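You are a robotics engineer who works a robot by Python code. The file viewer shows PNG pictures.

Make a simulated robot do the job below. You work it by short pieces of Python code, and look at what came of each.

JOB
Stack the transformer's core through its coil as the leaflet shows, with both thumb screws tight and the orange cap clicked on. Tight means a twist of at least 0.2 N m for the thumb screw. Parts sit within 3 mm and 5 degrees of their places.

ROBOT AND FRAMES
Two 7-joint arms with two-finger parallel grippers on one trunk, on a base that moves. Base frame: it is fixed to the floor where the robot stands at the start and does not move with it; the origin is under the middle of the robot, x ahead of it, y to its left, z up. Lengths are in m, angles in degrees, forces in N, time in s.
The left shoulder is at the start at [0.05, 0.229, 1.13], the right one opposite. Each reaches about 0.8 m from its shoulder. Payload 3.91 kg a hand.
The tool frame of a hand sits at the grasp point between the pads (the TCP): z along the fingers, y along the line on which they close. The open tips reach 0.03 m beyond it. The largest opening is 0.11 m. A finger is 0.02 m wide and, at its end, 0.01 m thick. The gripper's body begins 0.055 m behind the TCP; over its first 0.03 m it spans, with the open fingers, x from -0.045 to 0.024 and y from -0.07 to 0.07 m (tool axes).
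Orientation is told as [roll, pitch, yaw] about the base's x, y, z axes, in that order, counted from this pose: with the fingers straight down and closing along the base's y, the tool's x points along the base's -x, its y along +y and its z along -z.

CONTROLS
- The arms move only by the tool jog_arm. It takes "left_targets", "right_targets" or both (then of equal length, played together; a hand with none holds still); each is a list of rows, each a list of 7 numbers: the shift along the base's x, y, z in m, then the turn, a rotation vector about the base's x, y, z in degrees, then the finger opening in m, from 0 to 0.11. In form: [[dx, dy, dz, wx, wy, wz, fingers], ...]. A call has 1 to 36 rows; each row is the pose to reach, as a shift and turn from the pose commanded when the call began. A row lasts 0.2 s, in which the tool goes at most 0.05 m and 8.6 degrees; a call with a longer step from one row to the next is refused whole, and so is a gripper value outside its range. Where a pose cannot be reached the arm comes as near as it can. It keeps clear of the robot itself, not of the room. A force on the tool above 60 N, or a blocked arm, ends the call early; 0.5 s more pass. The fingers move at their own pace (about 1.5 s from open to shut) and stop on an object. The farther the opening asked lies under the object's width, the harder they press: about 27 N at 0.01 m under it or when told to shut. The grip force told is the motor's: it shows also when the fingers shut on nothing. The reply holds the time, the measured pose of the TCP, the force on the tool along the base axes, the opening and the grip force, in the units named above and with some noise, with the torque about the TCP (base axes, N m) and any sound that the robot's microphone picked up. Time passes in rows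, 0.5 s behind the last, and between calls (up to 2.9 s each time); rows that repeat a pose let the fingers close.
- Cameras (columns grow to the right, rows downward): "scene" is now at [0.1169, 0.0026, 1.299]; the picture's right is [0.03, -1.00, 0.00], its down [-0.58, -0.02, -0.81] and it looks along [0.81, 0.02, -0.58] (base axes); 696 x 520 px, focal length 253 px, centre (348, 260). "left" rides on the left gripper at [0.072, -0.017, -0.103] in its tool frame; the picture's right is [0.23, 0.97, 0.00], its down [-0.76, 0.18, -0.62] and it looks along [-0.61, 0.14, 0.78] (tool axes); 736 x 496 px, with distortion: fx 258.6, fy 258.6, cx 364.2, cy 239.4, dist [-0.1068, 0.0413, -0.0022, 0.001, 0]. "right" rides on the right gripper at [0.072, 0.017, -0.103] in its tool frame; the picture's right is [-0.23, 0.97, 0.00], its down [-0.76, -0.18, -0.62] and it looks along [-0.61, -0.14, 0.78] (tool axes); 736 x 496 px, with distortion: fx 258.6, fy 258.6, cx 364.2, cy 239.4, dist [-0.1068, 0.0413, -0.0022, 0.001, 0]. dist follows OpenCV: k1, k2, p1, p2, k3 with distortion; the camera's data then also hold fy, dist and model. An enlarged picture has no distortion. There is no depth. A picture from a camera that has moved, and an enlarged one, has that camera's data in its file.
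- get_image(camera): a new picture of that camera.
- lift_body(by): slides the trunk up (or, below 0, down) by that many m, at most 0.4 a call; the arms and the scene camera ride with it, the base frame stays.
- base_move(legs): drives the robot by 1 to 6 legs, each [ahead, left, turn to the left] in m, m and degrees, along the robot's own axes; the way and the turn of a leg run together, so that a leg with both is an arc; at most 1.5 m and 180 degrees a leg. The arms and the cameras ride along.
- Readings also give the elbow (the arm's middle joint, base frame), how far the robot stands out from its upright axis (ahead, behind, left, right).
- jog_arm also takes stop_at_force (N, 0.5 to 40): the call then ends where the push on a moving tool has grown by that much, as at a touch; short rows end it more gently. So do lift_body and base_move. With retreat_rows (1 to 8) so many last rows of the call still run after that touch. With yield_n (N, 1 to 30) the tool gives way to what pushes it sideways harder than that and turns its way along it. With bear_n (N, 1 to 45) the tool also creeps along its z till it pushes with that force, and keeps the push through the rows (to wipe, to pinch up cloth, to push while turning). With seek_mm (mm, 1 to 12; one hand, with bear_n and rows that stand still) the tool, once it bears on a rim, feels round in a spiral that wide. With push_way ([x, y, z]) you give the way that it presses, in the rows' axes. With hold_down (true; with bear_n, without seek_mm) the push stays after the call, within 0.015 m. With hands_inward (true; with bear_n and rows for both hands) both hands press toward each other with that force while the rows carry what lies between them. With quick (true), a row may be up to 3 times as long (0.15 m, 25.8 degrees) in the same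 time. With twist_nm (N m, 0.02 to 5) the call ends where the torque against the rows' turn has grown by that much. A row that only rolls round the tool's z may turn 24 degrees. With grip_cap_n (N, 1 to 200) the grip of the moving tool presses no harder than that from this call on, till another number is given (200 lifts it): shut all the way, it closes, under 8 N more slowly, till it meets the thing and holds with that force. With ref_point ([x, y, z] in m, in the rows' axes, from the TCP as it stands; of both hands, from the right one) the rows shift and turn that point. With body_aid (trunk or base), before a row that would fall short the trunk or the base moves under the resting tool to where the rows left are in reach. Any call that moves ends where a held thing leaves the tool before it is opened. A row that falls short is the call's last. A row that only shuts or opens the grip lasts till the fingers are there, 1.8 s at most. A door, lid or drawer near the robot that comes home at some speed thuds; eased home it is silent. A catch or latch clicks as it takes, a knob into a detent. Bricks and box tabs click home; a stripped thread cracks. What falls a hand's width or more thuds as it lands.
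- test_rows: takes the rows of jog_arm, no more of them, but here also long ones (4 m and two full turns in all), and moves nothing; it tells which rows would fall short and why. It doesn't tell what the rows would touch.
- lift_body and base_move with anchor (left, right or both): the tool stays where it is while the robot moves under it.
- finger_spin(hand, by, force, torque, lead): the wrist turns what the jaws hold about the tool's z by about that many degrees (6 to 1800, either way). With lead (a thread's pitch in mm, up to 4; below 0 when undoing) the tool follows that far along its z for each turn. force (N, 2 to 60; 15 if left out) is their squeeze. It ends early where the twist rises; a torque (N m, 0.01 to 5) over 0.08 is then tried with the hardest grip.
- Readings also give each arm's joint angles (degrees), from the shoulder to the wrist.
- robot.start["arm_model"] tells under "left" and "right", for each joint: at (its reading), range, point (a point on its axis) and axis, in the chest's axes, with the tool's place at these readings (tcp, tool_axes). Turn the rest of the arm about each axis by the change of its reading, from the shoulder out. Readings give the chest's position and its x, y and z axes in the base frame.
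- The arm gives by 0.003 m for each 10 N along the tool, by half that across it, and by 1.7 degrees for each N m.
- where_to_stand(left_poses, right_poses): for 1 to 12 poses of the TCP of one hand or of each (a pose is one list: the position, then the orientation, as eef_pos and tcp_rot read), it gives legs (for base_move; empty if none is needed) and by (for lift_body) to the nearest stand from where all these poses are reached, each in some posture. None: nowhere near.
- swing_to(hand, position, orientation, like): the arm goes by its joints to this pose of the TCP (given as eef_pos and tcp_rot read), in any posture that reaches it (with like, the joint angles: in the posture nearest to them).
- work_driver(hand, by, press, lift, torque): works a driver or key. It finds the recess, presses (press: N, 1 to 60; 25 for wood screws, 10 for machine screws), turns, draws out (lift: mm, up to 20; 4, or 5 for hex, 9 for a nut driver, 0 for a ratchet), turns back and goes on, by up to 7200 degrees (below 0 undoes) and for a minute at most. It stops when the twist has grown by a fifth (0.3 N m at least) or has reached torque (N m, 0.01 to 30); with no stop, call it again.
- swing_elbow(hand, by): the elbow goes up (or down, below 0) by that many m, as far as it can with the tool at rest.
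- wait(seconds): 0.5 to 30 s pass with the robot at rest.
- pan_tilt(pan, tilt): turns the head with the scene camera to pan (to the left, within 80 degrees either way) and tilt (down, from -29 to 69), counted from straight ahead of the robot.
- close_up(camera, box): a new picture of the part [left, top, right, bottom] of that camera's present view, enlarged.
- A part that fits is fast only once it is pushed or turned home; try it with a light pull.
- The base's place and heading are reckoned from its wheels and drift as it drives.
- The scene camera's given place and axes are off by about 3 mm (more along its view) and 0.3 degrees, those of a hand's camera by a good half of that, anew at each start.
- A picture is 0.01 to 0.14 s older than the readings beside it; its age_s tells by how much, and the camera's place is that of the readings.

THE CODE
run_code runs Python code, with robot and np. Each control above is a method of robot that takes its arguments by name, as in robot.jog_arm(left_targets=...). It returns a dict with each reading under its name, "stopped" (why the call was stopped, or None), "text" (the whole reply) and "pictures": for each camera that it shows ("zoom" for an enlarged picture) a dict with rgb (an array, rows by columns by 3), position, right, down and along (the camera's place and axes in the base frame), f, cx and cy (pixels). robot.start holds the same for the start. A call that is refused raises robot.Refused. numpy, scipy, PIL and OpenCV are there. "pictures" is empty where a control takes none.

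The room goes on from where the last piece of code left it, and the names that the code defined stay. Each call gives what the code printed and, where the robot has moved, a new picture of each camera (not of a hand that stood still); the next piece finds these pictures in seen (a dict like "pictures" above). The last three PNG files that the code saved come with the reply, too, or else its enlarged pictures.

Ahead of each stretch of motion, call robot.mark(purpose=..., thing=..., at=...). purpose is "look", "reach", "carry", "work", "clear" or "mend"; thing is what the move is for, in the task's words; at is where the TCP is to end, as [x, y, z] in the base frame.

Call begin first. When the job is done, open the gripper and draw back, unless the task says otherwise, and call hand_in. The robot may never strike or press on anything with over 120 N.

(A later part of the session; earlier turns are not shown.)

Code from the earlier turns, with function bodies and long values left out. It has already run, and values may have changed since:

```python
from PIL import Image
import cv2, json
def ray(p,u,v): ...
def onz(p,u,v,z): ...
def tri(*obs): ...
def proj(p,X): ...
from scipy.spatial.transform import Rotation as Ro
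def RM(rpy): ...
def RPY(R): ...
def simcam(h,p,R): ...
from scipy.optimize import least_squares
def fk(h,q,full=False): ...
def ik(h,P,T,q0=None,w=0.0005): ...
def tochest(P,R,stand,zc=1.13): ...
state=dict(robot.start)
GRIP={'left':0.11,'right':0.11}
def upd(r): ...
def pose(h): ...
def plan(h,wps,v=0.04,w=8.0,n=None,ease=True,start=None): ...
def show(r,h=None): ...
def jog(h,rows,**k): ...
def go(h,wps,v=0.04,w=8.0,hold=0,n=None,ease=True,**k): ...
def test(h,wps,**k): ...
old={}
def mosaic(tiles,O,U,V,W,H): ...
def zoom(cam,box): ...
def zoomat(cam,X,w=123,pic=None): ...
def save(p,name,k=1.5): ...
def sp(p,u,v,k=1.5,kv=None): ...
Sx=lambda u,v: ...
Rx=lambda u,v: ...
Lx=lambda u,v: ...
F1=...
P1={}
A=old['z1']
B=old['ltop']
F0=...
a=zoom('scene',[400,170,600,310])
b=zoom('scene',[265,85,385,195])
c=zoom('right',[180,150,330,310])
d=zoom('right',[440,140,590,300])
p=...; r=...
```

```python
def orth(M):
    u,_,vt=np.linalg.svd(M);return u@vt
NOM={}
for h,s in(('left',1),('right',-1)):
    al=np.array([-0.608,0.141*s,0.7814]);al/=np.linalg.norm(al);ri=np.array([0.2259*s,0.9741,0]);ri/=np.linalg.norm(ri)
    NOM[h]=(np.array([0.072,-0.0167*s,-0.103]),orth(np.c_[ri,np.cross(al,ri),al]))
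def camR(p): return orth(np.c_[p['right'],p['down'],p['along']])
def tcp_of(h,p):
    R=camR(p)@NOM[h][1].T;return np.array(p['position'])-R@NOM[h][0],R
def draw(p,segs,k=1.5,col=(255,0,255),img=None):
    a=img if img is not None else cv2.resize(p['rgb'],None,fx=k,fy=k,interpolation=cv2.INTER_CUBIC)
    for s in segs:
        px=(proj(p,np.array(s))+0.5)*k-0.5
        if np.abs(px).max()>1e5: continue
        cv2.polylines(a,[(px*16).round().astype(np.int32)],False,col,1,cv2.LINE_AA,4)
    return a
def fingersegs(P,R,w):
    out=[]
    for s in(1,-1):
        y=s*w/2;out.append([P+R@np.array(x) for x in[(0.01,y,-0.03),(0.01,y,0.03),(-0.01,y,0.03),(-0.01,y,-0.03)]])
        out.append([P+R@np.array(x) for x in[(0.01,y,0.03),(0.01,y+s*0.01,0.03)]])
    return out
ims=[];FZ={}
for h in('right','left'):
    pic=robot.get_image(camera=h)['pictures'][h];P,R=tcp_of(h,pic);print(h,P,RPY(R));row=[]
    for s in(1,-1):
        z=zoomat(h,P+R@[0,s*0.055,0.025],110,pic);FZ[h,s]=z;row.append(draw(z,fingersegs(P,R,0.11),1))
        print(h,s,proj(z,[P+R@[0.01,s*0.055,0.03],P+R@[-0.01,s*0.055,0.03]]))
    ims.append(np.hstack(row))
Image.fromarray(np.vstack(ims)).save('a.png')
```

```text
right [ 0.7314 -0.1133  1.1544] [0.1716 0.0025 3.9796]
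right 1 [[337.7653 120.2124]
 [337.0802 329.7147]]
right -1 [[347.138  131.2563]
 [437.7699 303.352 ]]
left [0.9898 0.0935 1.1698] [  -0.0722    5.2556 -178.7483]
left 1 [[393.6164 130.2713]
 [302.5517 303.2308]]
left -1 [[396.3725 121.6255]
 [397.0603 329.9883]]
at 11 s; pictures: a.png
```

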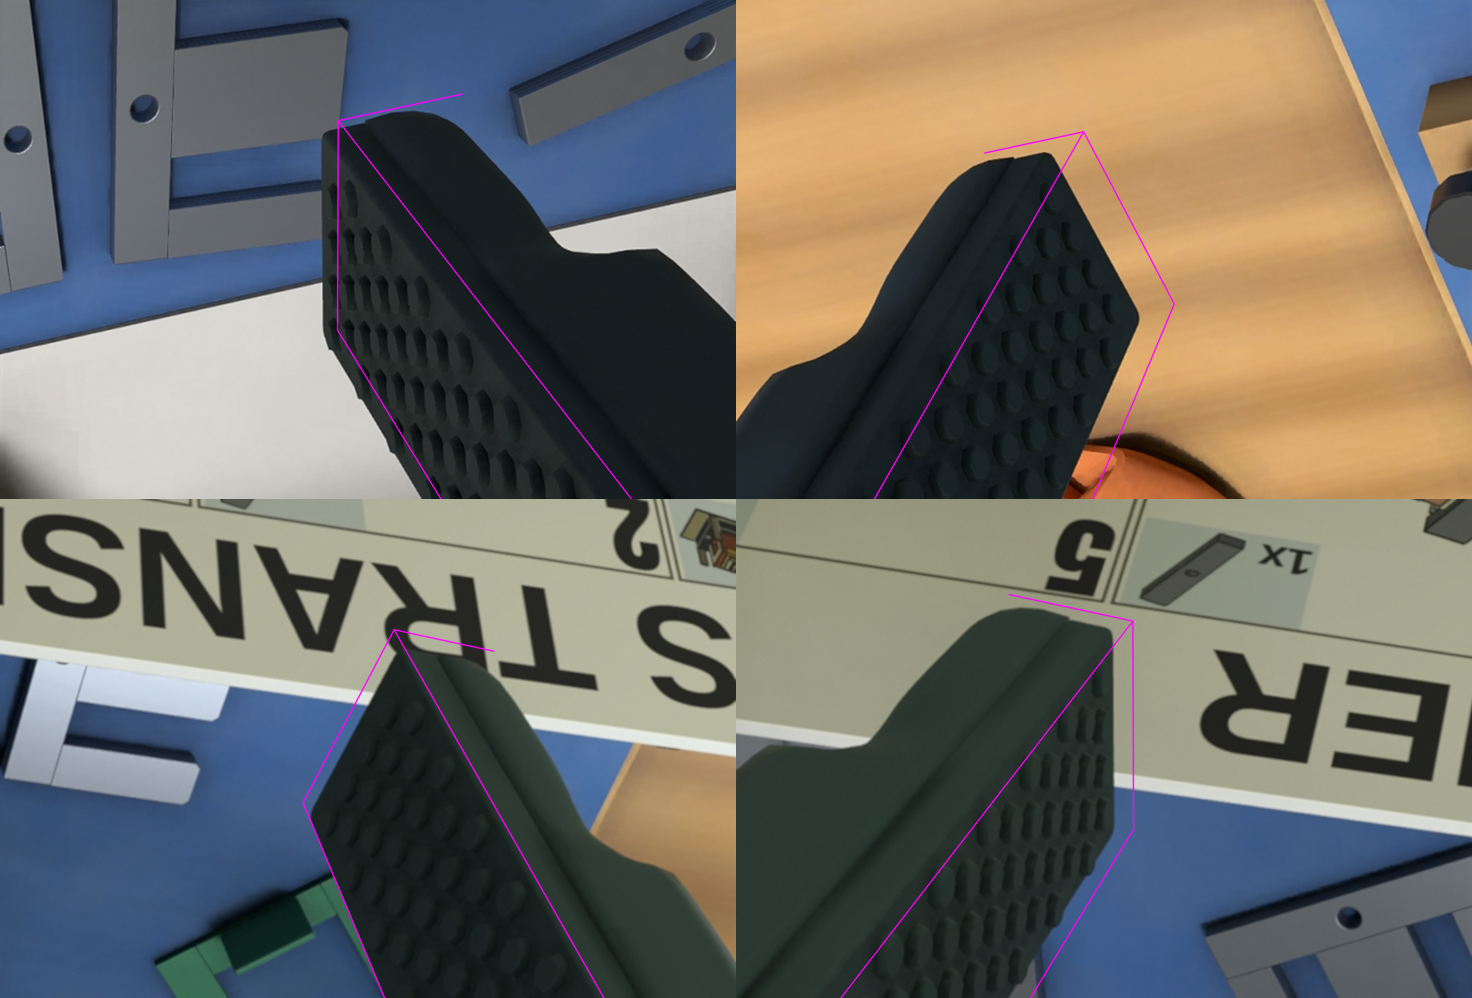

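```python
for k in('z1','z2','z3','zs','fix','frame','back'): old[k].update(cam='scene',stand=0)
for k in('ltop','lE','lframe'): old[k].update(cam='left',stand=0)
old['sfix'].update(cam='scene',stand=1);old['s1'].update(cam='scene',stand=1);old['rfix'].update(cam='right',stand=1);old['r1'].update(cam='right',stand=1);old['lfix'].update(cam='left',stand=1)
for (h,s),z in FZ.items(): z.update(cam=h,stand=1)
PR={}
def par(n,v,s): PR[n]=[v,v,s]
for c,sp_,sr in(('scene',0.003,0.3),('left',0.0017,0.17),('right',0.0017,0.17)):
    for a in 'xyz': par(c+'t'+a,0,sp_*(1.6 if a=='z' else 1));par(c+'r'+a,0,np.radians(sr))
par('d0x',0,0.01);par('d0y',0,0.01);par('d0a',0,0.01)
for n,v in dict(cx=.7035,cy=.009,ca=np.radians(5),zp=.791,zb=.811,zq=.848,za=.8605,zt=.866,zf=.861,pu=.056,pv=.062,hv=.032,bu=.048,bv=.04,sv=.024,qu=.0507,qv=.032,au=.022,av=.012,tu=.019,tv=.008,fu=.0317,fv=.024).items(): par(n,v,0.05)
par('gw',0.0555,0.0007);par('gx',0.0098,0.0004);par('gz',0.03,0.0004)
def V(): return {k:v[0] for k,v in PR.items()}
def Rz(a): c,s=np.cos(a),np.sin(a);return np.array([[c,-s,0],[s,c,0],[0,0,1]])
def cal(p,v=None):
    v=v or V();c=p['cam'];R=camR(p);pos=np.array(p['position'])+R@[v[c+'t'+a] for a in'xyz'];R=R@Ro.from_rotvec([v[c+'r'+a] for a in'xyz']).as_matrix()
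    s=p.get('stand',1)
    if s!=1:
        Q=Rz(v['d%da'%s]);o=np.array([0.7,0,0]);pos=Q@(pos-o)+o+[v['d%dx'%s],v['d%dy'%s],0];R=Q@R
    q=dict(p);q.update(position=pos,right=R[:,0],down=R[:,1],along=R[:,2]);return q
def FX(u,w,z,v=None):
    v=v or V();return Rz(v['ca'])@[u,w,0]+[v['cx'],v['cy'],z]
def fpt(n,v):
    su={'N':-1,'F':1}.get(n[-2],0);sv={'L':1,'R':-1}[n[-1]];b=n[:-2] if su else n[:-1]
    u,w,z={'p':('pu','pv','zp'),'hole':('pu','hv','zb'),'bed':('bu','bv','zb'),'seam':('bu','sv','zb'),'post':('qu','qv','zq'),'pad':('au','av','za'),'tb':('tu','tv','zt'),'fl':('fu','fv','zf')}[b]
    return FX(su*v[u],sv*v[w],v[z],v)
OBS=[]
def addfix(n,p,u,w,sg=1.2): OBS.append((n,p,u,w,(lambda v,n=n:fpt(n,v)),sg))
for D in(F1,F0):
    for k,o in D.items():
        for p,u,w in o: addfix(k,p,u,w)
for k,u,w in[('pFL',163,229),('holeR',436,271),('postFL',243,108),('postFR',423,102),('flNL',277,224),('flNR',425,219),('flFL',269,112),('flFR',408,108),('bedFR',443,188),('bedFL',223,196)]: addfix(k,A,u,w)
for k,u,w in[('bedNL',227,369),('bedNR',444,391),('bedFL',255,11),('bedFR',505,40),('padFL',351,95),('seamFL',307,16),('seamFR',455,35)]: addfix(k,B,u,w)
for k,o in[('bedNR',Rx(355,213)),('bedFL',Sx(245,67)),('seamFR',Rx(469,656)),('seamFL',Lx(473,1014)),('seamFR',Lx(707,1046)),('bedNL',Lx(343,1362))]: addfix(k,*o)
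def addfing(h,p,s,sx,u,w,sg=2):
    P,R=tcp_of(h,p);OBS.append(('fing',p,u,w,(lambda v:P+R@[sx*v['gx'],s*v['gw'],v['gz']]),sg))
for h,s,c1,c2 in[('right',1,(322,130),(323,338)),('right',-1,(313,151),(405,319)),('left',1,(401,146),(309,319)),('left',-1,(376,131),(379,339))]:
    addfing(h,FZ[h,s],s,1,*c1);addfing(h,FZ[h,s],s,-1,*c2)
def BA(verbose=True):
    names=list(PR);x0=np.array([PR[n][0] for n in names]);pr=np.array([PR[n][1] for n in names]);sg=np.array([PR[n][2] for n in names])
    def f(x):
        v=dict(zip(names,x));cc={};o=[]
        for n,p,u,w,fn,s in OBS:
            if id(p) not in cc: cc[id(p)]=cal(p,v)
            o.append((proj(cc[id(p)],fn(v))[0]-[u,w])/s)
        return np.r_[np.ravel(o),(x-pr)/sg]
    r=least_squares(f,x0,x_scale=np.minimum(sg,0.003),loss='soft_l1',f_scale=1.5)
    sd=np.sqrt(np.diag(np.linalg.inv(r.jac.T@r.jac)))
    for n,x in zip(names,r.x): PR[n][0]=x
    e=r.fun[:2*len(OBS)].reshape(-1,2)
    print('rms',np.sqrt((e**2).mean()).round(2),'big',[(o[0],o[1]['cam'],(ee*o[5]).round(1).tolist()) for o,ee in zip(OBS,e) if np.abs(ee).max()>2.5])
    if verbose: print(', '.join('%s %.2f±%.2f'%((n,)+((np.degrees(x),np.degrees(s)) if (n[-2:] in('rx','ry','rz') or n in('ca','d0a','d2a') or n.endswith('_a')) else (x*1e3,s*1e3))) for n,x,s in zip(names,r.x,sd)))
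BA()
```

```text
rms 0.69 big [('seamFL', 'left', [3.7, 2.7])]
scenetx -4.69±1.01, scenerx -0.01±0.07, scenety -0.46±1.07, scenery 0.25±0.08, scenetz 2.29±1.43, scenerz -0.16±0.08, lefttx 0.48±0.26, leftrx 0.02±0.08, leftty -1.21±0.37, leftry 0.00±0.08, lefttz 0.88±1.18, leftrz -0.09±0.07, righttx 2.14±0.32, rightrx 0.20±0.11, rightty -0.65±0.41, rightry 0.02±0.10, righttz 0.10±1.18, rightrz 0.15±0.08, d0x -3.82±1.15, d0y 0.80±0.46, d0a -0.01±0.10, cx 704.00±0.66, cy 10.32±0.48, ca 5.15±0.08, zp 791.01±1.24, zb 812.11±1.17, zq 848.46±1.08, za 860.64±1.06, zt 865.58±1.08, zf 860.49±1.07, pu 55.81±0.20, pv 62.05±0.21, hv 32.37±0.18, bu 47.92±0.17, bv 40.25±0.18, sv 23.77±0.15, qu 51.03±0.19, qv 32.24±0.14, au 23.03±0.11, av 11.99±0.10, tu 18.86±0.13, tv 7.96±0.13, fu 31.53±0.14, fv 23.74±0.13, gw 55.92±0.44, gx 9.94±0.11, gz 29.91±0.39
at 11 s; pictures: none, as the robot has not moved
```

```python
def Z(cam,box):
    z=zoom(cam,box);z.update(cam=cam,stand=STAND);return z
STAND=1
def Zat(cam,X,w=123,pic=None):
    z=zoomat(cam,X,w,pic);z.update(cam=cam,stand=STAND);return z
def ortho(pics,c,z,half,res=0.0002,yaw=0):
    """top view: +u (about +x) up, +v (about +y) left"""
    hu,hv=(half,half) if np.isscalar(half) else half
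    Q=Rz(yaw);O=np.array([c[0],c[1],z])+Q@[hu,hv,0]
    W=int(round(2*hv/res))+1;H=int(round(2*hu/res))+1
    img=mosaic([cal(p) for p in pics],O,Q@[0,-2*hv,0],Q@[-2*hu,0,0],W,H)
    def topx(X):
        d=(np.atleast_2d(X)-O)@Q;return np.c_[-d[:,1]/res,-d[:,0]/res]
    def fromp(u,v): return O+Q@[-v*res,-u*res,0]
    return img,topx,fromp
st_=[Z('scene',[x,y,x+116,y+87]) for y in(280,345,420) for x in(185,290,395)]
rt_=[Z('right',[x,y,x+123,y+83]) for y in(0,65,130,195) for x in(270,370,470,550)]
i1,tp,fp=ortho(st_,(0.84,0.02),0.796,(0.25,0.29),0.0005)
i2,tp,fp=ortho(rt_,(0.84,0.02),0.796,(0.25,0.29),0.0005)
Image.fromarray(i1).save('a.png');Image.fromarray(i2).save('b.png')
```

```text
at 11 s; pictures: a.png, b.png
```

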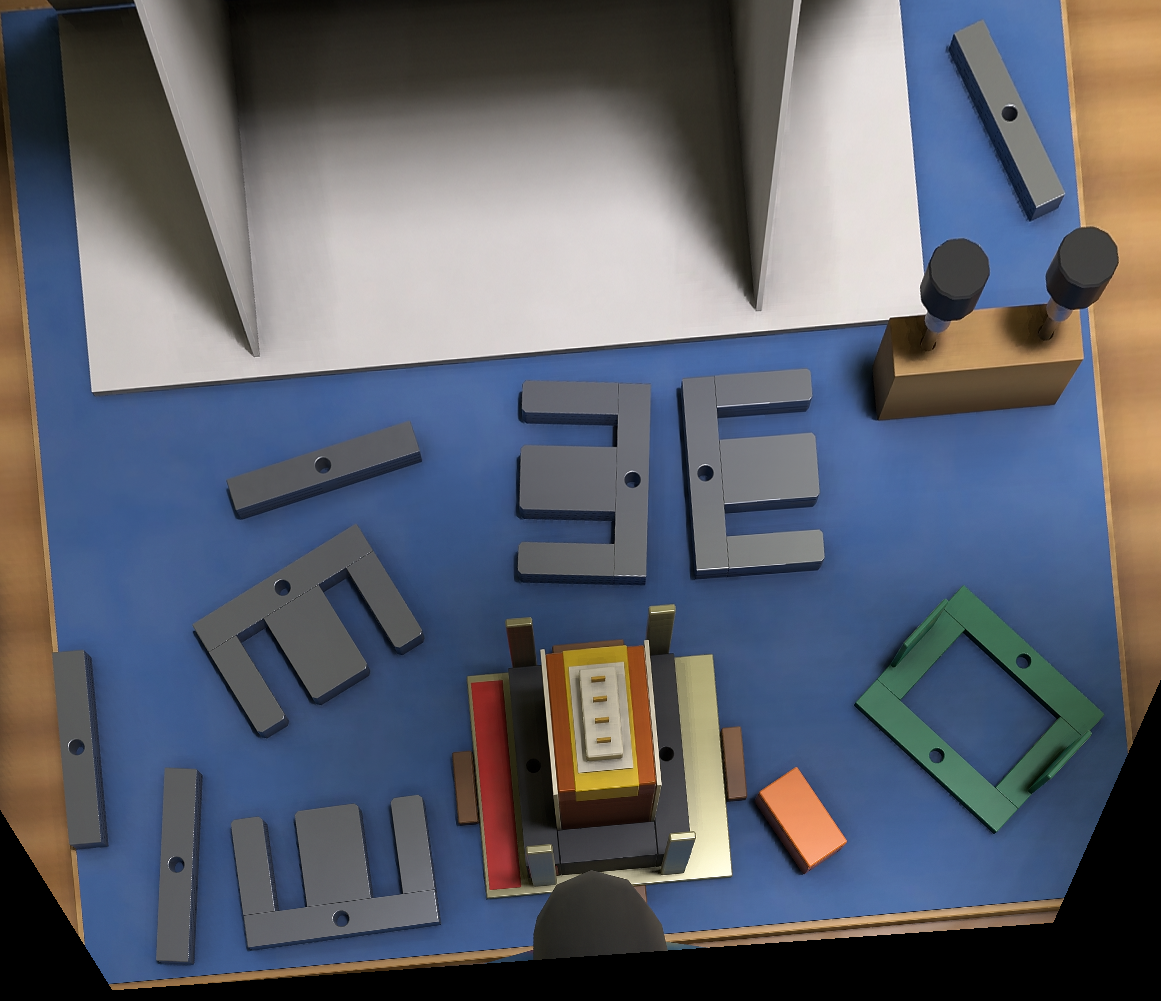

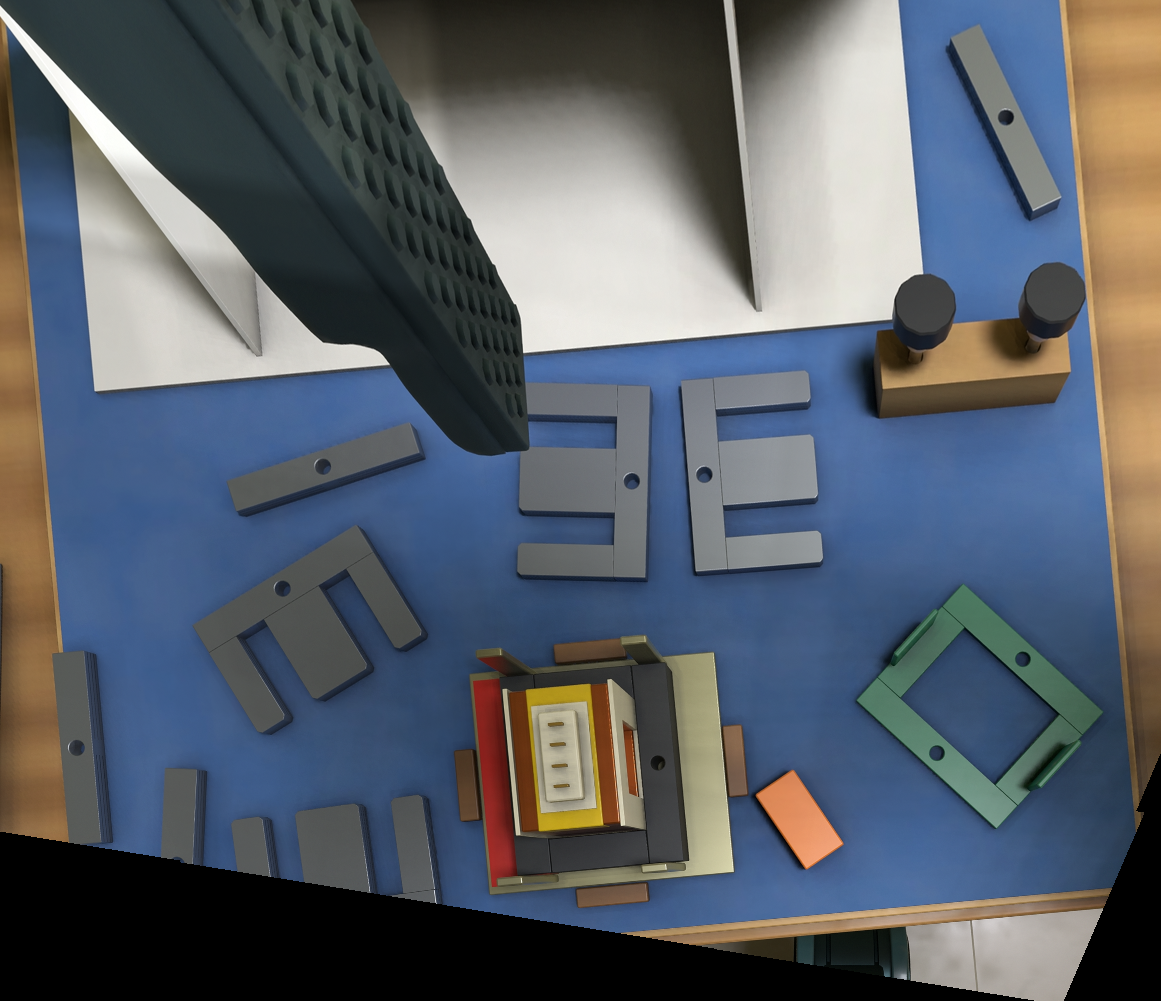

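```python
from scipy.ndimage import map_coordinates, gaussian_filter
def rect(a0,a1,b0,b1): return [(a0,b0),(a1,b0),(a1,b1),(a0,b1),(a0,b0)]
def circ(a,b,r,n=16): return [(a+r*np.cos(t),b+r*np.sin(t)) for t in np.linspace(0,2*np.pi,n+1)]
SH={'I':[rect(-.048,.048,-.008,.008)],
    'E':[[(-.008,-.048),(.056,-.048),(.056,-.032),(.008,-.032),(.008,-.016),(.056,-.016),(.056,.016),(.008,.016),(.008,.032),(.056,.032),(.056,.048),(-.008,.048),(-.008,-.048)]],
    'F':[rect(-.048,.048,-.0403,.0403),rect(-.0325,.0325,-.0245,.0245)[::-1]]}
HOLES={'I':[(0,0)],'E':[(0,0)],'F':[(0,.0323),(0,-.0323)]}
def place(poly,x): return np.c_[np.array(poly),np.zeros(len(poly))]@Rz(np.radians(x[3])).T+x[:3]
def outline(kind,x): return [place(p,np.array(x)) for p in SH[kind]+[circ(a,b,.0035) for a,b in HOLES[kind]]]
PT={'I1':[.658,.222,.796,-2.1],'I2':[.7165,.272,.796,5.1],'I3':[.8575,.149,.796,-72.3],'I4':[1.0325,-.1935,.796,25],
    'E1':[.631,.1395,.796,7.5],'E2':[.7965,.169,.796,-147.8],'E3':[.85,-.006,.796,88.5],'E4':[.8535,-.0425,.796,-85.5],'F':[.7365,-.18,.791,47.8]}
def oview(pics,c,z,half,segs=(),res=0.0002,yaw=0,col=(255,0,255)):
    img,tp,fp=ortho(pics,c,z,half,res,yaw);img=img.copy()
    for s in segs: cv2.polylines(img,[(tp(np.array(s))*16).round().astype(np.int32)],False,col,1,cv2.LINE_AA,4)
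    return img
rows=[]
for names in(['I1','I2','I3','I4'],['E1','E2','E3','E4']):
    rows.append(np.hstack([oview(st_,place([(0.02 if n[0]=='E' else 0,0)],np.array(PT[n]))[0],0.796,0.055,outline(n[0],PT[n]),0.00028,np.radians(PT[n][3])) for n in names]))
Image.fromarray(np.vstack(rows)).save('a.png')
# thickness of E1 from the low start view
q=cal(old['z2'])
for (u,v,v2) in[(400,431,447),(529,426,442),(271,445,461),(168,455,471)]:
    X=onz(q,u,v,0.796);zz=np.linspace(0.78,0.796,161);px=proj(q,np.c_[np.tile(X[:2],(161,1)),zz]);print(X,0.796-zz[np.argmin(abs(px[:,1]-v2))])
Image.fromarray(cv2.resize(old['z2']['rgb'][300:500,120:560],None,fx=3,fy=3,interpolation=cv2.INTER_CUBIC)).save('b.png')
```

```text
[0.6256 0.1393 0.796 ] 0.008399999999999963
[0.6299 0.0908 0.796 ] 0.008399999999999963
[0.6167 0.1864 0.796 ] 0.008399999999999963
[0.6103 0.2235 0.796 ] 0.008399999999999963
at 11 s; pictures: a.png, b.png
```

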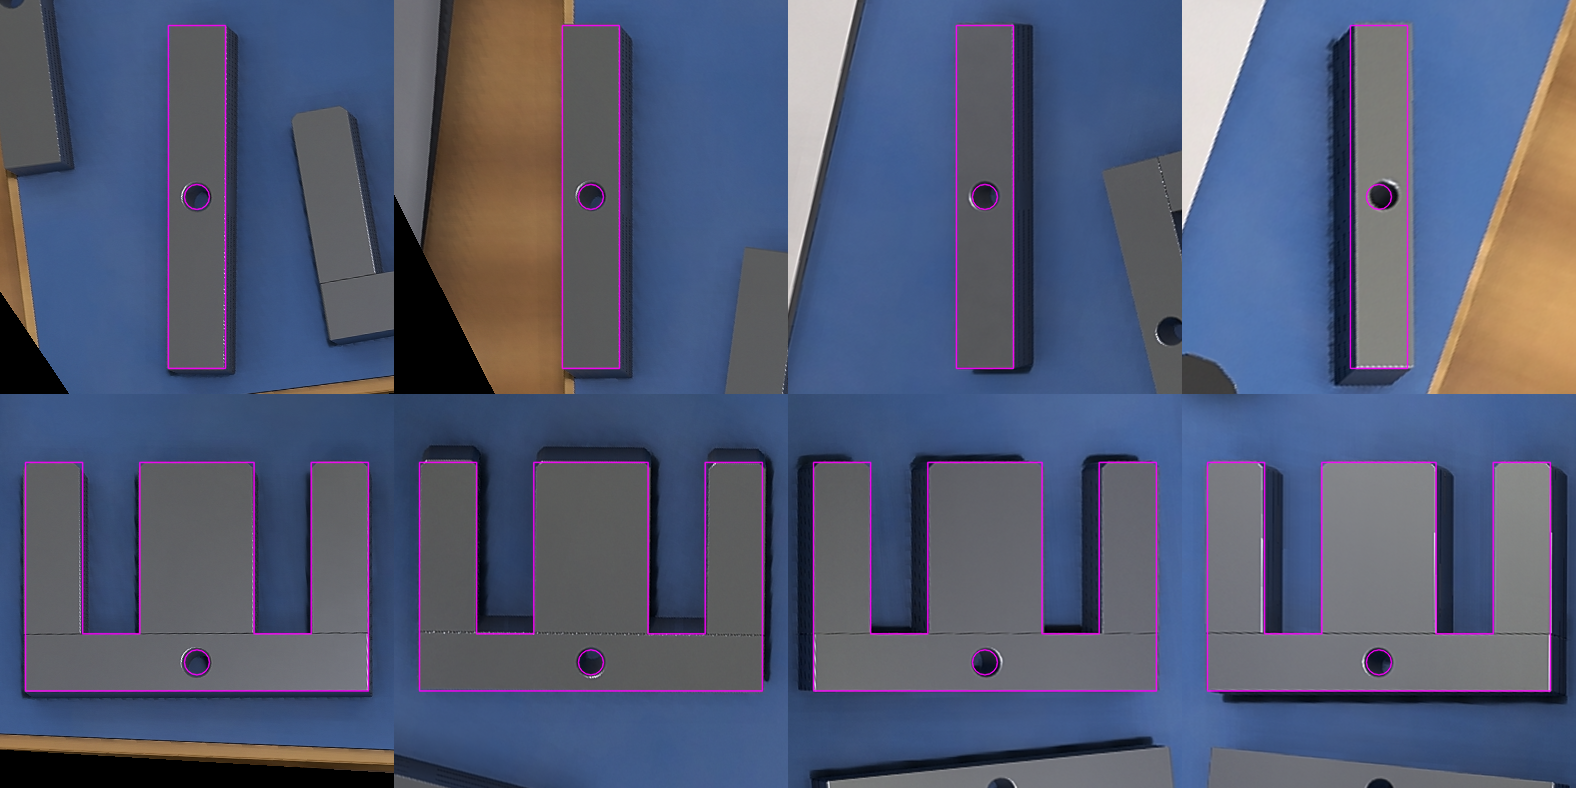

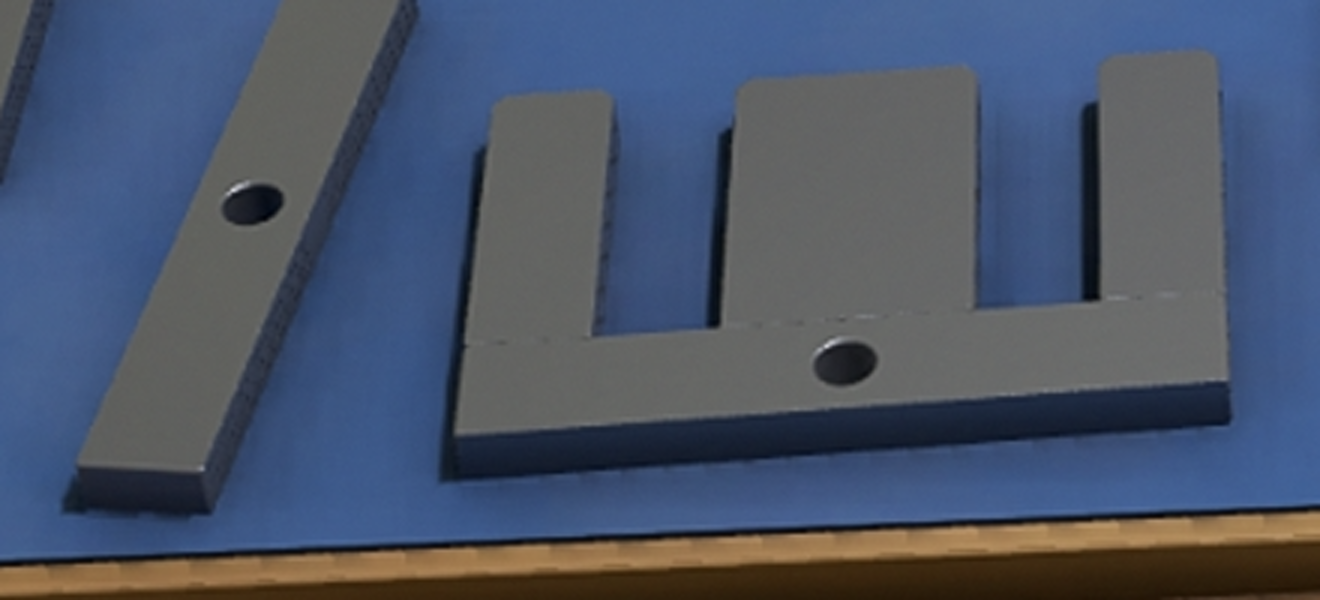

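```python
PIC={}
def pose(h):
    p=robot.get_image(camera=h)['pictures'][h];p.update(cam=h,stand=STAND);PIC[h]=p;return tcp_of(h,p)
def both(wl,wr,**k):
    sl,sr=pose('left'),pose('right')
    n=max(len(plan('left',wl,start=sl,**k)),len(plan('right',wr,start=sr,**k)))
    while True:
        a=plan('left',wl,n=n,start=sl,**k);b=plan('right',wr,n=n,start=sr,**k)
        if len(a)==len(b):return a,b
        n=max(len(a),len(b))
def jog2(a,b,**k):
    r=upd(robot.jog_arm(left_targets=a,right_targets=b,**k));GRIP['left']=a[-1][6];GRIP['right']=b[-1][6];show(r);return r
def L3(x): return [float(v) for v in x]
def loc(n,a,b,z): X=place([(a,b)],np.array(PT[n]))[0];X[2]=z;return X
for nm,(a,b) in dict(sL=((961,267),(926,303)),sR=((1088,255),(1055,291))).items():
    pa=fp(*a);pb=fp(*b);oa=cal(st_[0])['position'];ob=cal(rt_[0])['position'];da=(pa-oa)/np.linalg.norm(pa-oa);db=(pb-ob)/np.linalg.norm(pb-ob)
    t=np.linalg.lstsq(np.c_[da,-db],ob-oa,rcond=None)[0];print(nm,oa+t[0]*da,ob+t[1]*db)
gR=loc('I4',-0.0435,0,0.85);gL=loc('E2',0.003,0,0.87);print(gR,gL)
wr=[([0.79,-0.20,1.07],[0,0,-85],0.035),([0.87,-0.245,0.99],[0,0,-155],None),([0.975,-0.228,0.915],None,None),(gR,None,None)]
wl=[([0.85,0.14,1.15],[0,0,-165],None),([0.80,0.165,1.03],[0,0,-147.8],None),(gL,None,None)]
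a,b=both(wl,wr);print(len(a));print(robot.test_rows(left_targets=a,right_targets=b)['text'])
```

```text
sL [ 0.8968 -0.1453  0.8642] [ 0.897  -0.1451  0.8643]
sR [ 0.9021 -0.2002  0.8641] [ 0.9022 -0.2001  0.8641]
[ 0.9931 -0.2119  0.85  ] [0.794  0.1674 0.87  ]
28
every row is in reach
at 11 s; pictures: scene
```

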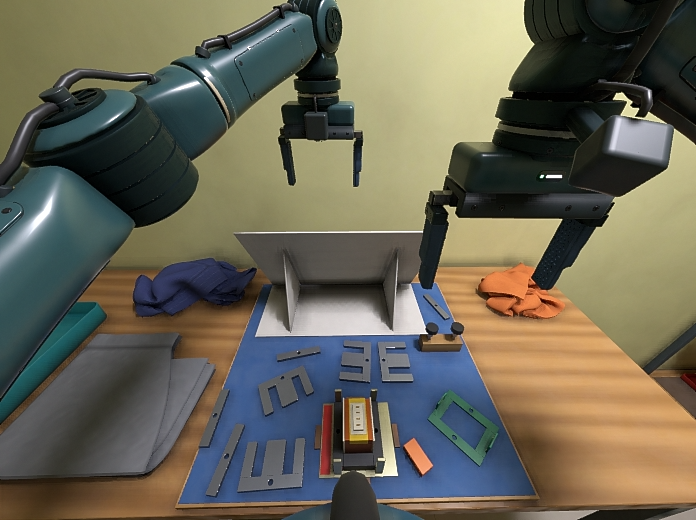

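```python
robot.mark(purpose='reach',thing='first I plate of the core',at=L3(gR))
r=jog2(a,b)
for h in('left','right'):
    P,R=pose(h);print(h,P,RPY(R))
print(r['chest position'],r['robot x, y, heading'])
```

```text
left [0.7925, 0.1649, 0.8705] [0.3, 0.2, -148.1] F [1.3, -0.8, 0.1] T [0.0, -0.04, -0.02] w 0.1101 gf 0.1 q [90.9, 39.2, -104.4, 112.5, 85.1, -76.8, -78.4]
right [0.9936, -0.2138, 0.8505] [0.0, -0.1, -155.0] F [-0.7, -0.7, -0.4] T [-0.02, -0.01, 0.03] w 0.0355 gf 0.1 q [86.6, 34.1, -101.8, 64.6, -86.6, 76.5, 9.4]
t 16.9 stopped None
["left joints allow a turn about the tool's z of: [90.0, -250.0]", "right joints allow a turn about the tool's z of: [160.0, -180.0]"]
left [0.7939 0.166  0.87  ] [   0.1461    0.2739 -147.9765]
right [ 0.9954 -0.2106  0.8496] [   0.0691   -0.0603 -154.95  ]
[0.3992, 0.0021, 1.1306] [0.4003, 0.0024, 4.0]
at 17 s; pictures: scene, right, left
```

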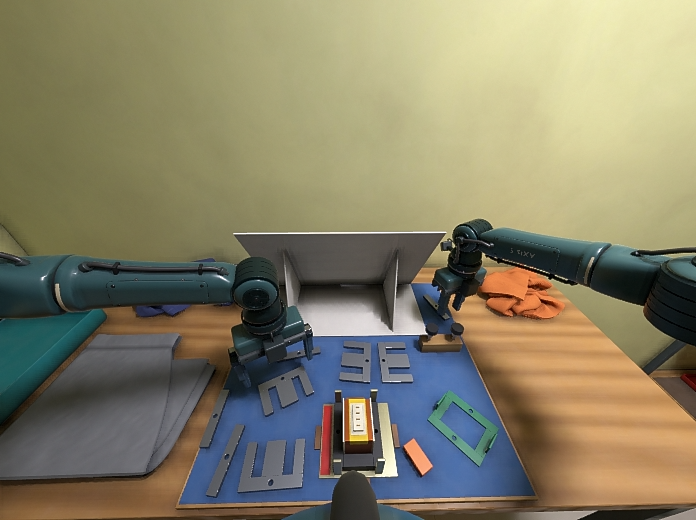

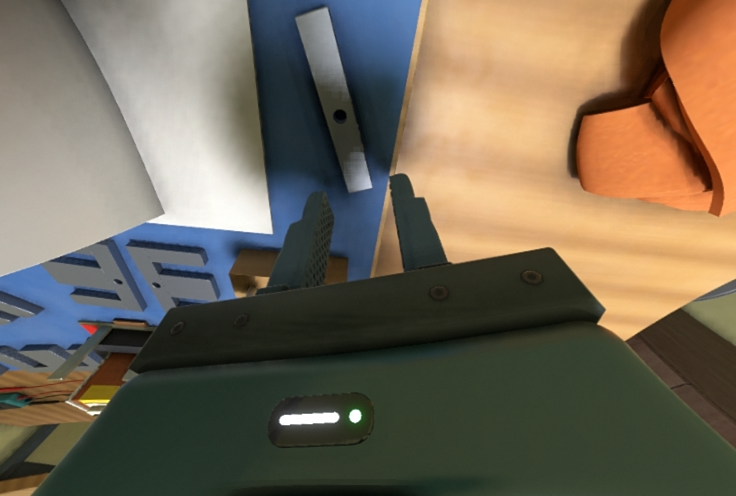

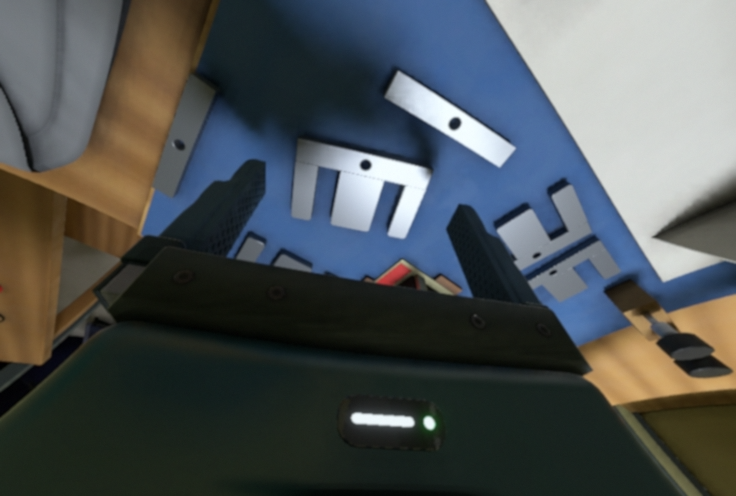

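```python
print(old['r1']['position'],old['rfix']['position'],old['Lleaf']['position'],FZ['left',1]['position'])
def still(n=3):
    for i in range(n):
        r=upd(robot.wait(seconds=0.5));o=[]
        for h in('left','right'):
            P,R=pose(h);p2,R2=fk(h,r[h+'_joint angles']);C=np.array(r['chest axes']).T
            print(h,'cam',P,RPY(R).round(2),'read',r[h+'_eef_pos'],r[h+'_tcp_rot'],'fk',C@p2+r['chest position'])
        print(r['chest position'],r['robot x, y, heading'],r['time'])
still(3)
```

```text
[ 0.6584 -0.102   1.2575] [ 0.6584 -0.102   1.2575] [1.0517 0.1114 1.279 ] [1.0517 0.1114 1.279 ]
left cam [0.7937 0.1661 0.8701] [   0.13    0.25 -147.98] read [0.7923, 0.165, 0.8706] [0.3, 0.2, -148.1] fk [0.7927 0.1656 0.8709]
right cam [ 0.9954 -0.2105  0.8499] [   0.07    0.01 -154.94] read [0.9936, -0.2138, 0.8509] [0.0, 0.0, -155.0] fk [ 0.9945 -0.2117  0.8522]
[0.3992, 0.0022, 1.1306] [0.4003, 0.0025, 4.0] 17.4
left cam [0.7937 0.1662 0.8702] [   0.13    0.26 -147.97] read [0.7923, 0.1651, 0.8706] [0.3, 0.2, -148.1] fk [0.7927 0.1656 0.8709]
right cam [ 0.9954 -0.2106  0.85  ] [   0.07    0.01 -154.94] read [0.9936, -0.2138, 0.851] [0.0, 0.0, -155.0] fk [ 0.9945 -0.2117  0.8522]
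[0.3992, 0.0022, 1.1306] [0.4003, 0.0025, 4.0] 17.9
left cam [0.7937 0.1662 0.8701] [   0.13    0.25 -147.97] read [0.7923, 0.1652, 0.8706] [0.3, 0.2, -148.1] fk [0.7927 0.1656 0.8709]
right cam [ 0.9954 -0.2106  0.85  ] [   0.07    0.01 -154.95] read [0.9936, -0.2138, 0.8509] [0.0, 0.0, -155.0] fk [ 0.9945 -0.2117  0.8522]
[0.3992, 0.0022, 1.1306] [0.4003, 0.0025, 4.0] 18.4
at 18 s; pictures: scene
```

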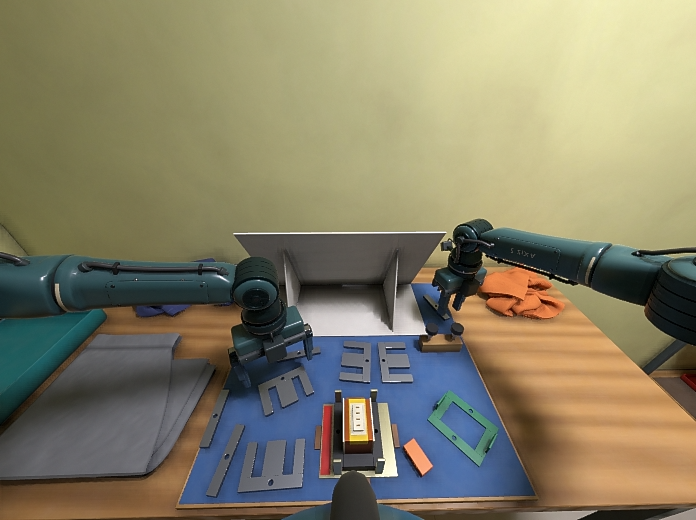

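```python
def cover(h,pts,m=8,wmin=123):
    """enlarged picture(s) covering 3D points"""
    pose(h) if h!='scene' else PIC.update(scene=dict(robot.get_image(camera='scene')['pictures']['scene'],cam='scene',stand=STAND))
    p=PIC[h];H,W=p['rgb'].shape[:2];px=proj(cal(p),np.vstack(pts));x0,y0=np.clip(px.min(0)-m,0,[W,H]);x1,y1=np.clip(px.max(0)+m,0,[W,H])
    w=wmin if h!='scene' else 116;hh=w*H/W;nx=max(1,int(np.ceil((x1-x0-14)/(w-14))));ny=max(1,int(np.ceil((y1-y0-14)/(hh-14))));out=[]
    for cx in(np.linspace(x0+w/2,x1-w/2,nx) if nx>1 else[(x0+x1)/2]):
        for cy in(np.linspace(y0+hh/2,y1-hh/2,ny) if ny>1 else[(y0+y1)/2]):
            cx=np.clip(cx,w/2,W-w/2);cy=np.clip(cy,hh/2,H-hh/2);out.append(Z(h,[cx-w/2,cy-hh/2,cx+w/2,cy+hh/2]))
    return out
def efit(pics,kind,x0,thick=0.008,freez=True,search=(0.003,0.0012,0.0007),keep=None):
    """fit x,y,z,yaw of a flat part by the top edges that face away from the camera and all end edges"""
    x=np.array(x0,float);cp=[cal(p) for p in pics];ims=[cv2.GaussianBlur(p['rgb'].astype(np.float32),(0,0),1.2) for p in pics]
    pts=[];nr=[]
    for poly in SH[kind]:
        poly=np.array(poly)
        for a,b in zip(poly[:-1],poly[1:]):
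            Ln=np.linalg.norm(b-a);d=(b-a)/Ln
            for t in np.arange(0.0025,Ln-0.0024,0.0015): pts.append(a+d*t);nr.append((d[1],-d[0]))
    pts=np.array(pts);nr=np.array(nr)
    if keep is not None: k=keep(pts,nr);pts=pts[k];nr=nr[k]
    for sr in search:
        X=place(pts,x);N=np.c_[nr,np.zeros(len(nr))]@Rz(np.radians(x[3])).T;ts=np.arange(-sr,sr+1e-9,0.00004);M=[]
        for c,im in zip(cp,ims):
            H,W=im.shape[:2];Q=X[:,None]+ts[None,:,None]*N[:,None];px=proj(c,Q.reshape(-1,3)).reshape(len(X),len(ts),2).astype(np.float32)
            ok=((px[...,0]>3)&(px[...,0]<W-4)&(px[...,1]>3)&(px[...,1]<H-4)).all(1)
            v=np.log(cv2.remap(im,px[...,0],px[...,1],cv2.INTER_LINEAR)+25);v=gaussian_filter(v,(0,2,0));g=np.linalg.norm(np.gradient(v,axis=1),axis=2)*np.exp(-0.5*(ts/sr/0.9)**2)
            j=g.argmax(1);gm=g.max(1);dv=c['position']-X;face=(dv*N).sum(1)/dv[:,2]
            for i in np.where(ok&(gm>0.008)&(j>1)&(j<len(ts)-2))[0]:
                M.append((i,c['position'],Q[i,j[i]],1.0 if face[i]<0.02 else 0.35))
        ii=np.array([m[0] for m in M]);O=np.array([m[1] for m in M]);Q=np.array([m[2] for m in M]);wt=np.array([m[3] for m in M])
        def f(y):
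            yy=np.array([y[0],y[1],y[2] if freez else x0[2],y[3]]);Qz=O+(Q-O)*((yy[2]-O[:,2])/(Q[:,2]-O[:,2]))[:,None]
            Nn=np.c_[nr[ii],np.zeros(len(ii))]@Rz(np.radians(yy[3])).T
            return np.r_[((Qz-place(pts[ii],yy))*Nn).sum(1)*wt/0.00015,(y[2]-x0[2])/0.003]
        r=least_squares(f,x,x_scale=[1e-3,1e-3,1e-3,1],loss='cauchy');x=r.x
    print(kind,'fit',x,'n',len(ii),'med',np.median(np.abs(r.fun)*0.15).round(3),'mm; moved',(x-x0)*[1e3,1e3,1e3,1]);return x
def pview(pics,kind,x,res=0.00014,half=0.056,extra=()):
    return oview(pics,place([(0.024 if kind=='E' else 0,0)],np.array(x))[0],x[2],half,outline(kind,x)+list(extra),res,np.radians(x[3]))
pI=cover('right',outline('I',PT['I4']));xI=efit(pI,'I',PT['I4']);efit(pI,'I',PT['I4'],freez=False)
pE=cover('left',outline('E',PT['E2']));xE=efit(pE,'E',PT['E2']);efit(pE,'E',PT['E2'],freez=False)
Image.fromarray(np.hstack([pview(pI,'I',xI),pview(pE,'E',xE)])).save('a.png')
```

```text
I fit [ 1.033  -0.191   0.798  25.4071] n 171 med 0.018 mm; moved [0.4746 2.539  1.9917 0.4071]
I fit [ 1.032  -0.191   0.796  25.4087] n 171 med 0.063 mm; moved [-0.5205  2.466   0.      0.4087]
E fit [   0.7978    0.1676    0.7994 -148.4091] n 717 med 0.048 mm; moved [ 1.3461 -1.3635  3.3936 -0.6091]
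E fit [   0.7965    0.1667    0.796  -148.5418] n 684 med 0.149 mm; moved [ 0.0071 -2.2638  0.     -0.7418]
at 18 s; pictures: a.png
```

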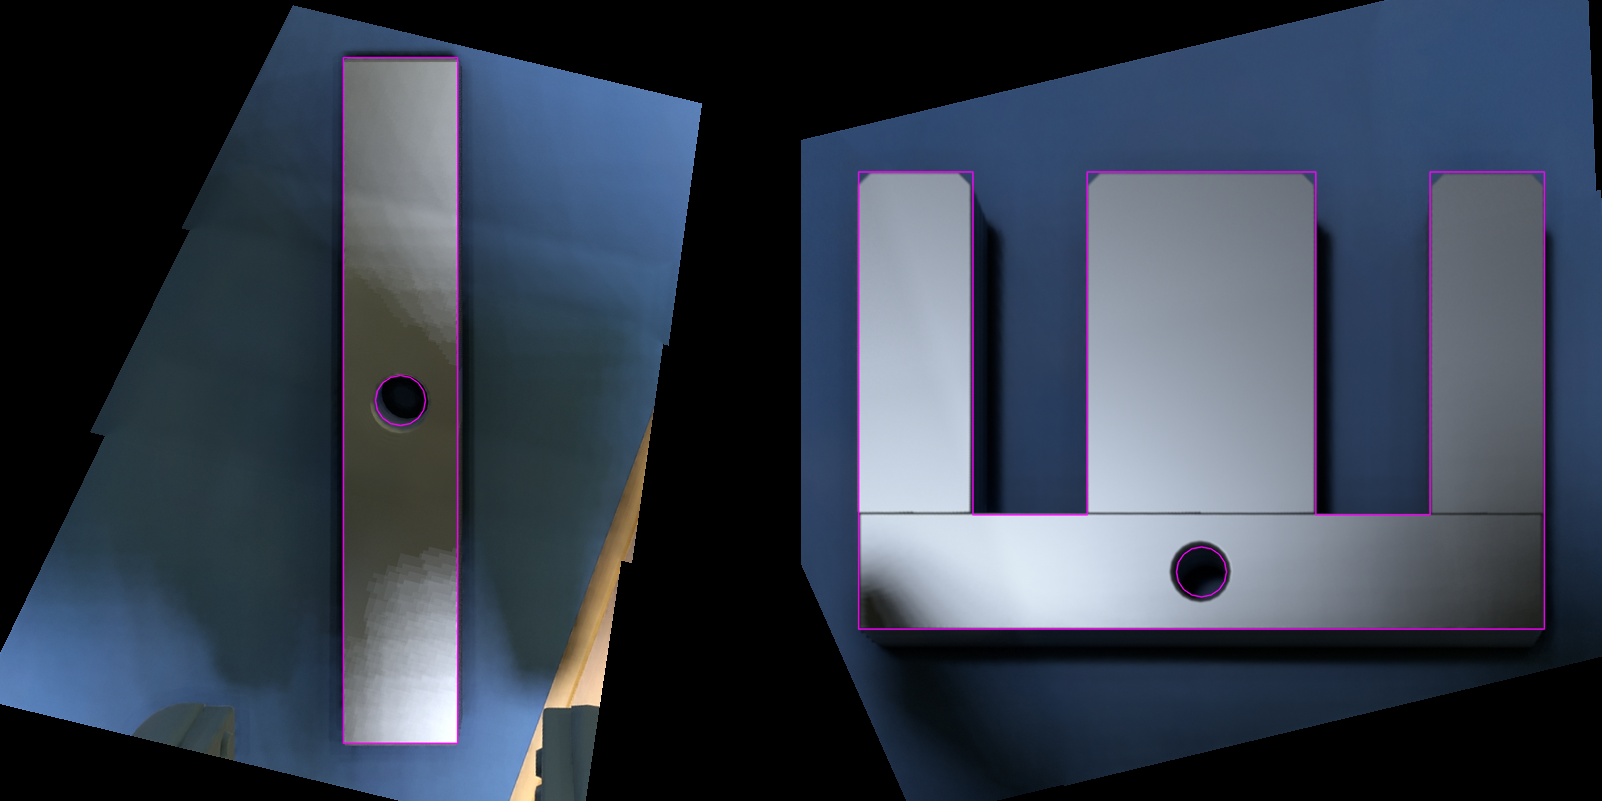

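```python
P,R=pose('right');row=[]
zz=Zat('right',P+R@[0,0,0.025],123,PIC['right']);FZ['right','35']=zz
v=V();print(v['gw']-0.055,v['gz'])
im_=draw(cal(zz),fingersegs(P,R,0.0355+2*(v['gw']-0.055)),2)
for s in(1,-1):
    for sx in(1,-1):print(s,sx,(proj(cal(zz),P+R@[sx*v['gx'],s*(0.01775+v['gw']-0.055),v['gz']])+.5)*2-.5)
g=(255*(im_/255.)**0.6).astype(np.uint8);Image.fromarray(g).save('a.png')
```

```text
0.0009201845153471097 0.029914214802108416
1 1 [[1028.1995  210.4415]]
1 -1 [[1095.019   570.9239]]
-1 1 [[261.2036 376.8025]]
-1 -1 [[384.006  712.7818]]
at 18 s; pictures: a.png
```

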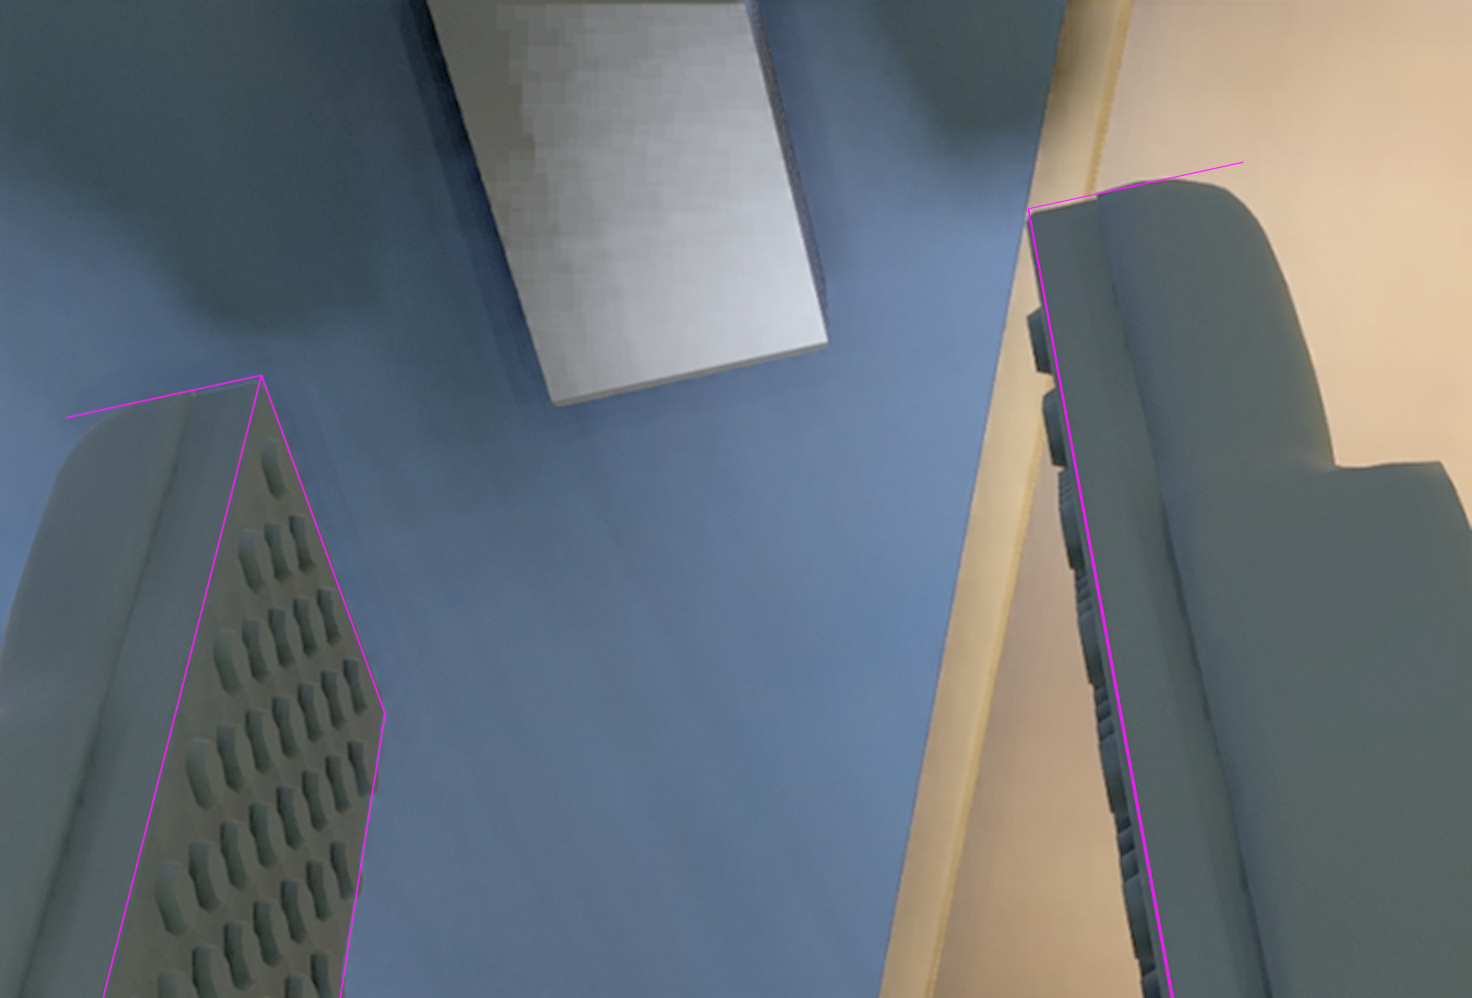

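```python
PT['I4']=list(xI)
g=loc('I4',-0.0435,0,xI[2]-0.008+0.03+0.0012)
robot.mark(purpose='reach',thing='first I plate of the core',at=L3(g))
rows=plan('right',[(g+[0,0,0.014],[0,0,xI[3]-180],None),(g,None,None)],v=0.012)
rows+=[rows[-1][:6]+[0.0]]
r=jog('right',rows)
def intool(h,x):
    P,R=tcp_of(h,PIC[h]);return R.T@(np.array(x[:3])-P)*1e3,round((x[3]-RPY(R)[2]+180)%360-180,2)
P,R=pose('right');print(P,RPY(R),P-g)
pI=cover('right',outline('I',PT['I4']));x=efit(pI,'I',PT['I4'],keep=lambda p,n:(p[:,0]>-0.025)|(n[:,0]<-.5));print(intool('right',x))
Image.fromarray(pview(pI,'I',x)).save('a.png')
```

```text
right [0.9922, -0.2107, 0.8227] [0.0, 0.0, -154.5] F [-0.3, -0.7, 0.3] T [0.02, -0.06, 0.01] w 0.0153 gf 27.1 q [85.1, 33.0, -104.6, 63.4, -85.8, 72.8, 8.8]
t 20.0 stopped None
["right joints allow a turn about the tool's z of: [160.0, -180.0]"]
[ 0.9928 -0.2087  0.8212] [  -0.016     0.0005 -154.6874] [-0.0009  0.001   0.    ]
I fit [ 1.0331 -0.19    0.8003 25.2073] n 118 med 0.031 mm; moved [ 0.1662  0.9229  2.3207 -0.1998]
(array([44.465 ,  0.4355, 20.8919]), np.float64(179.89))
at 20 s; pictures: scene, right, a.png
```

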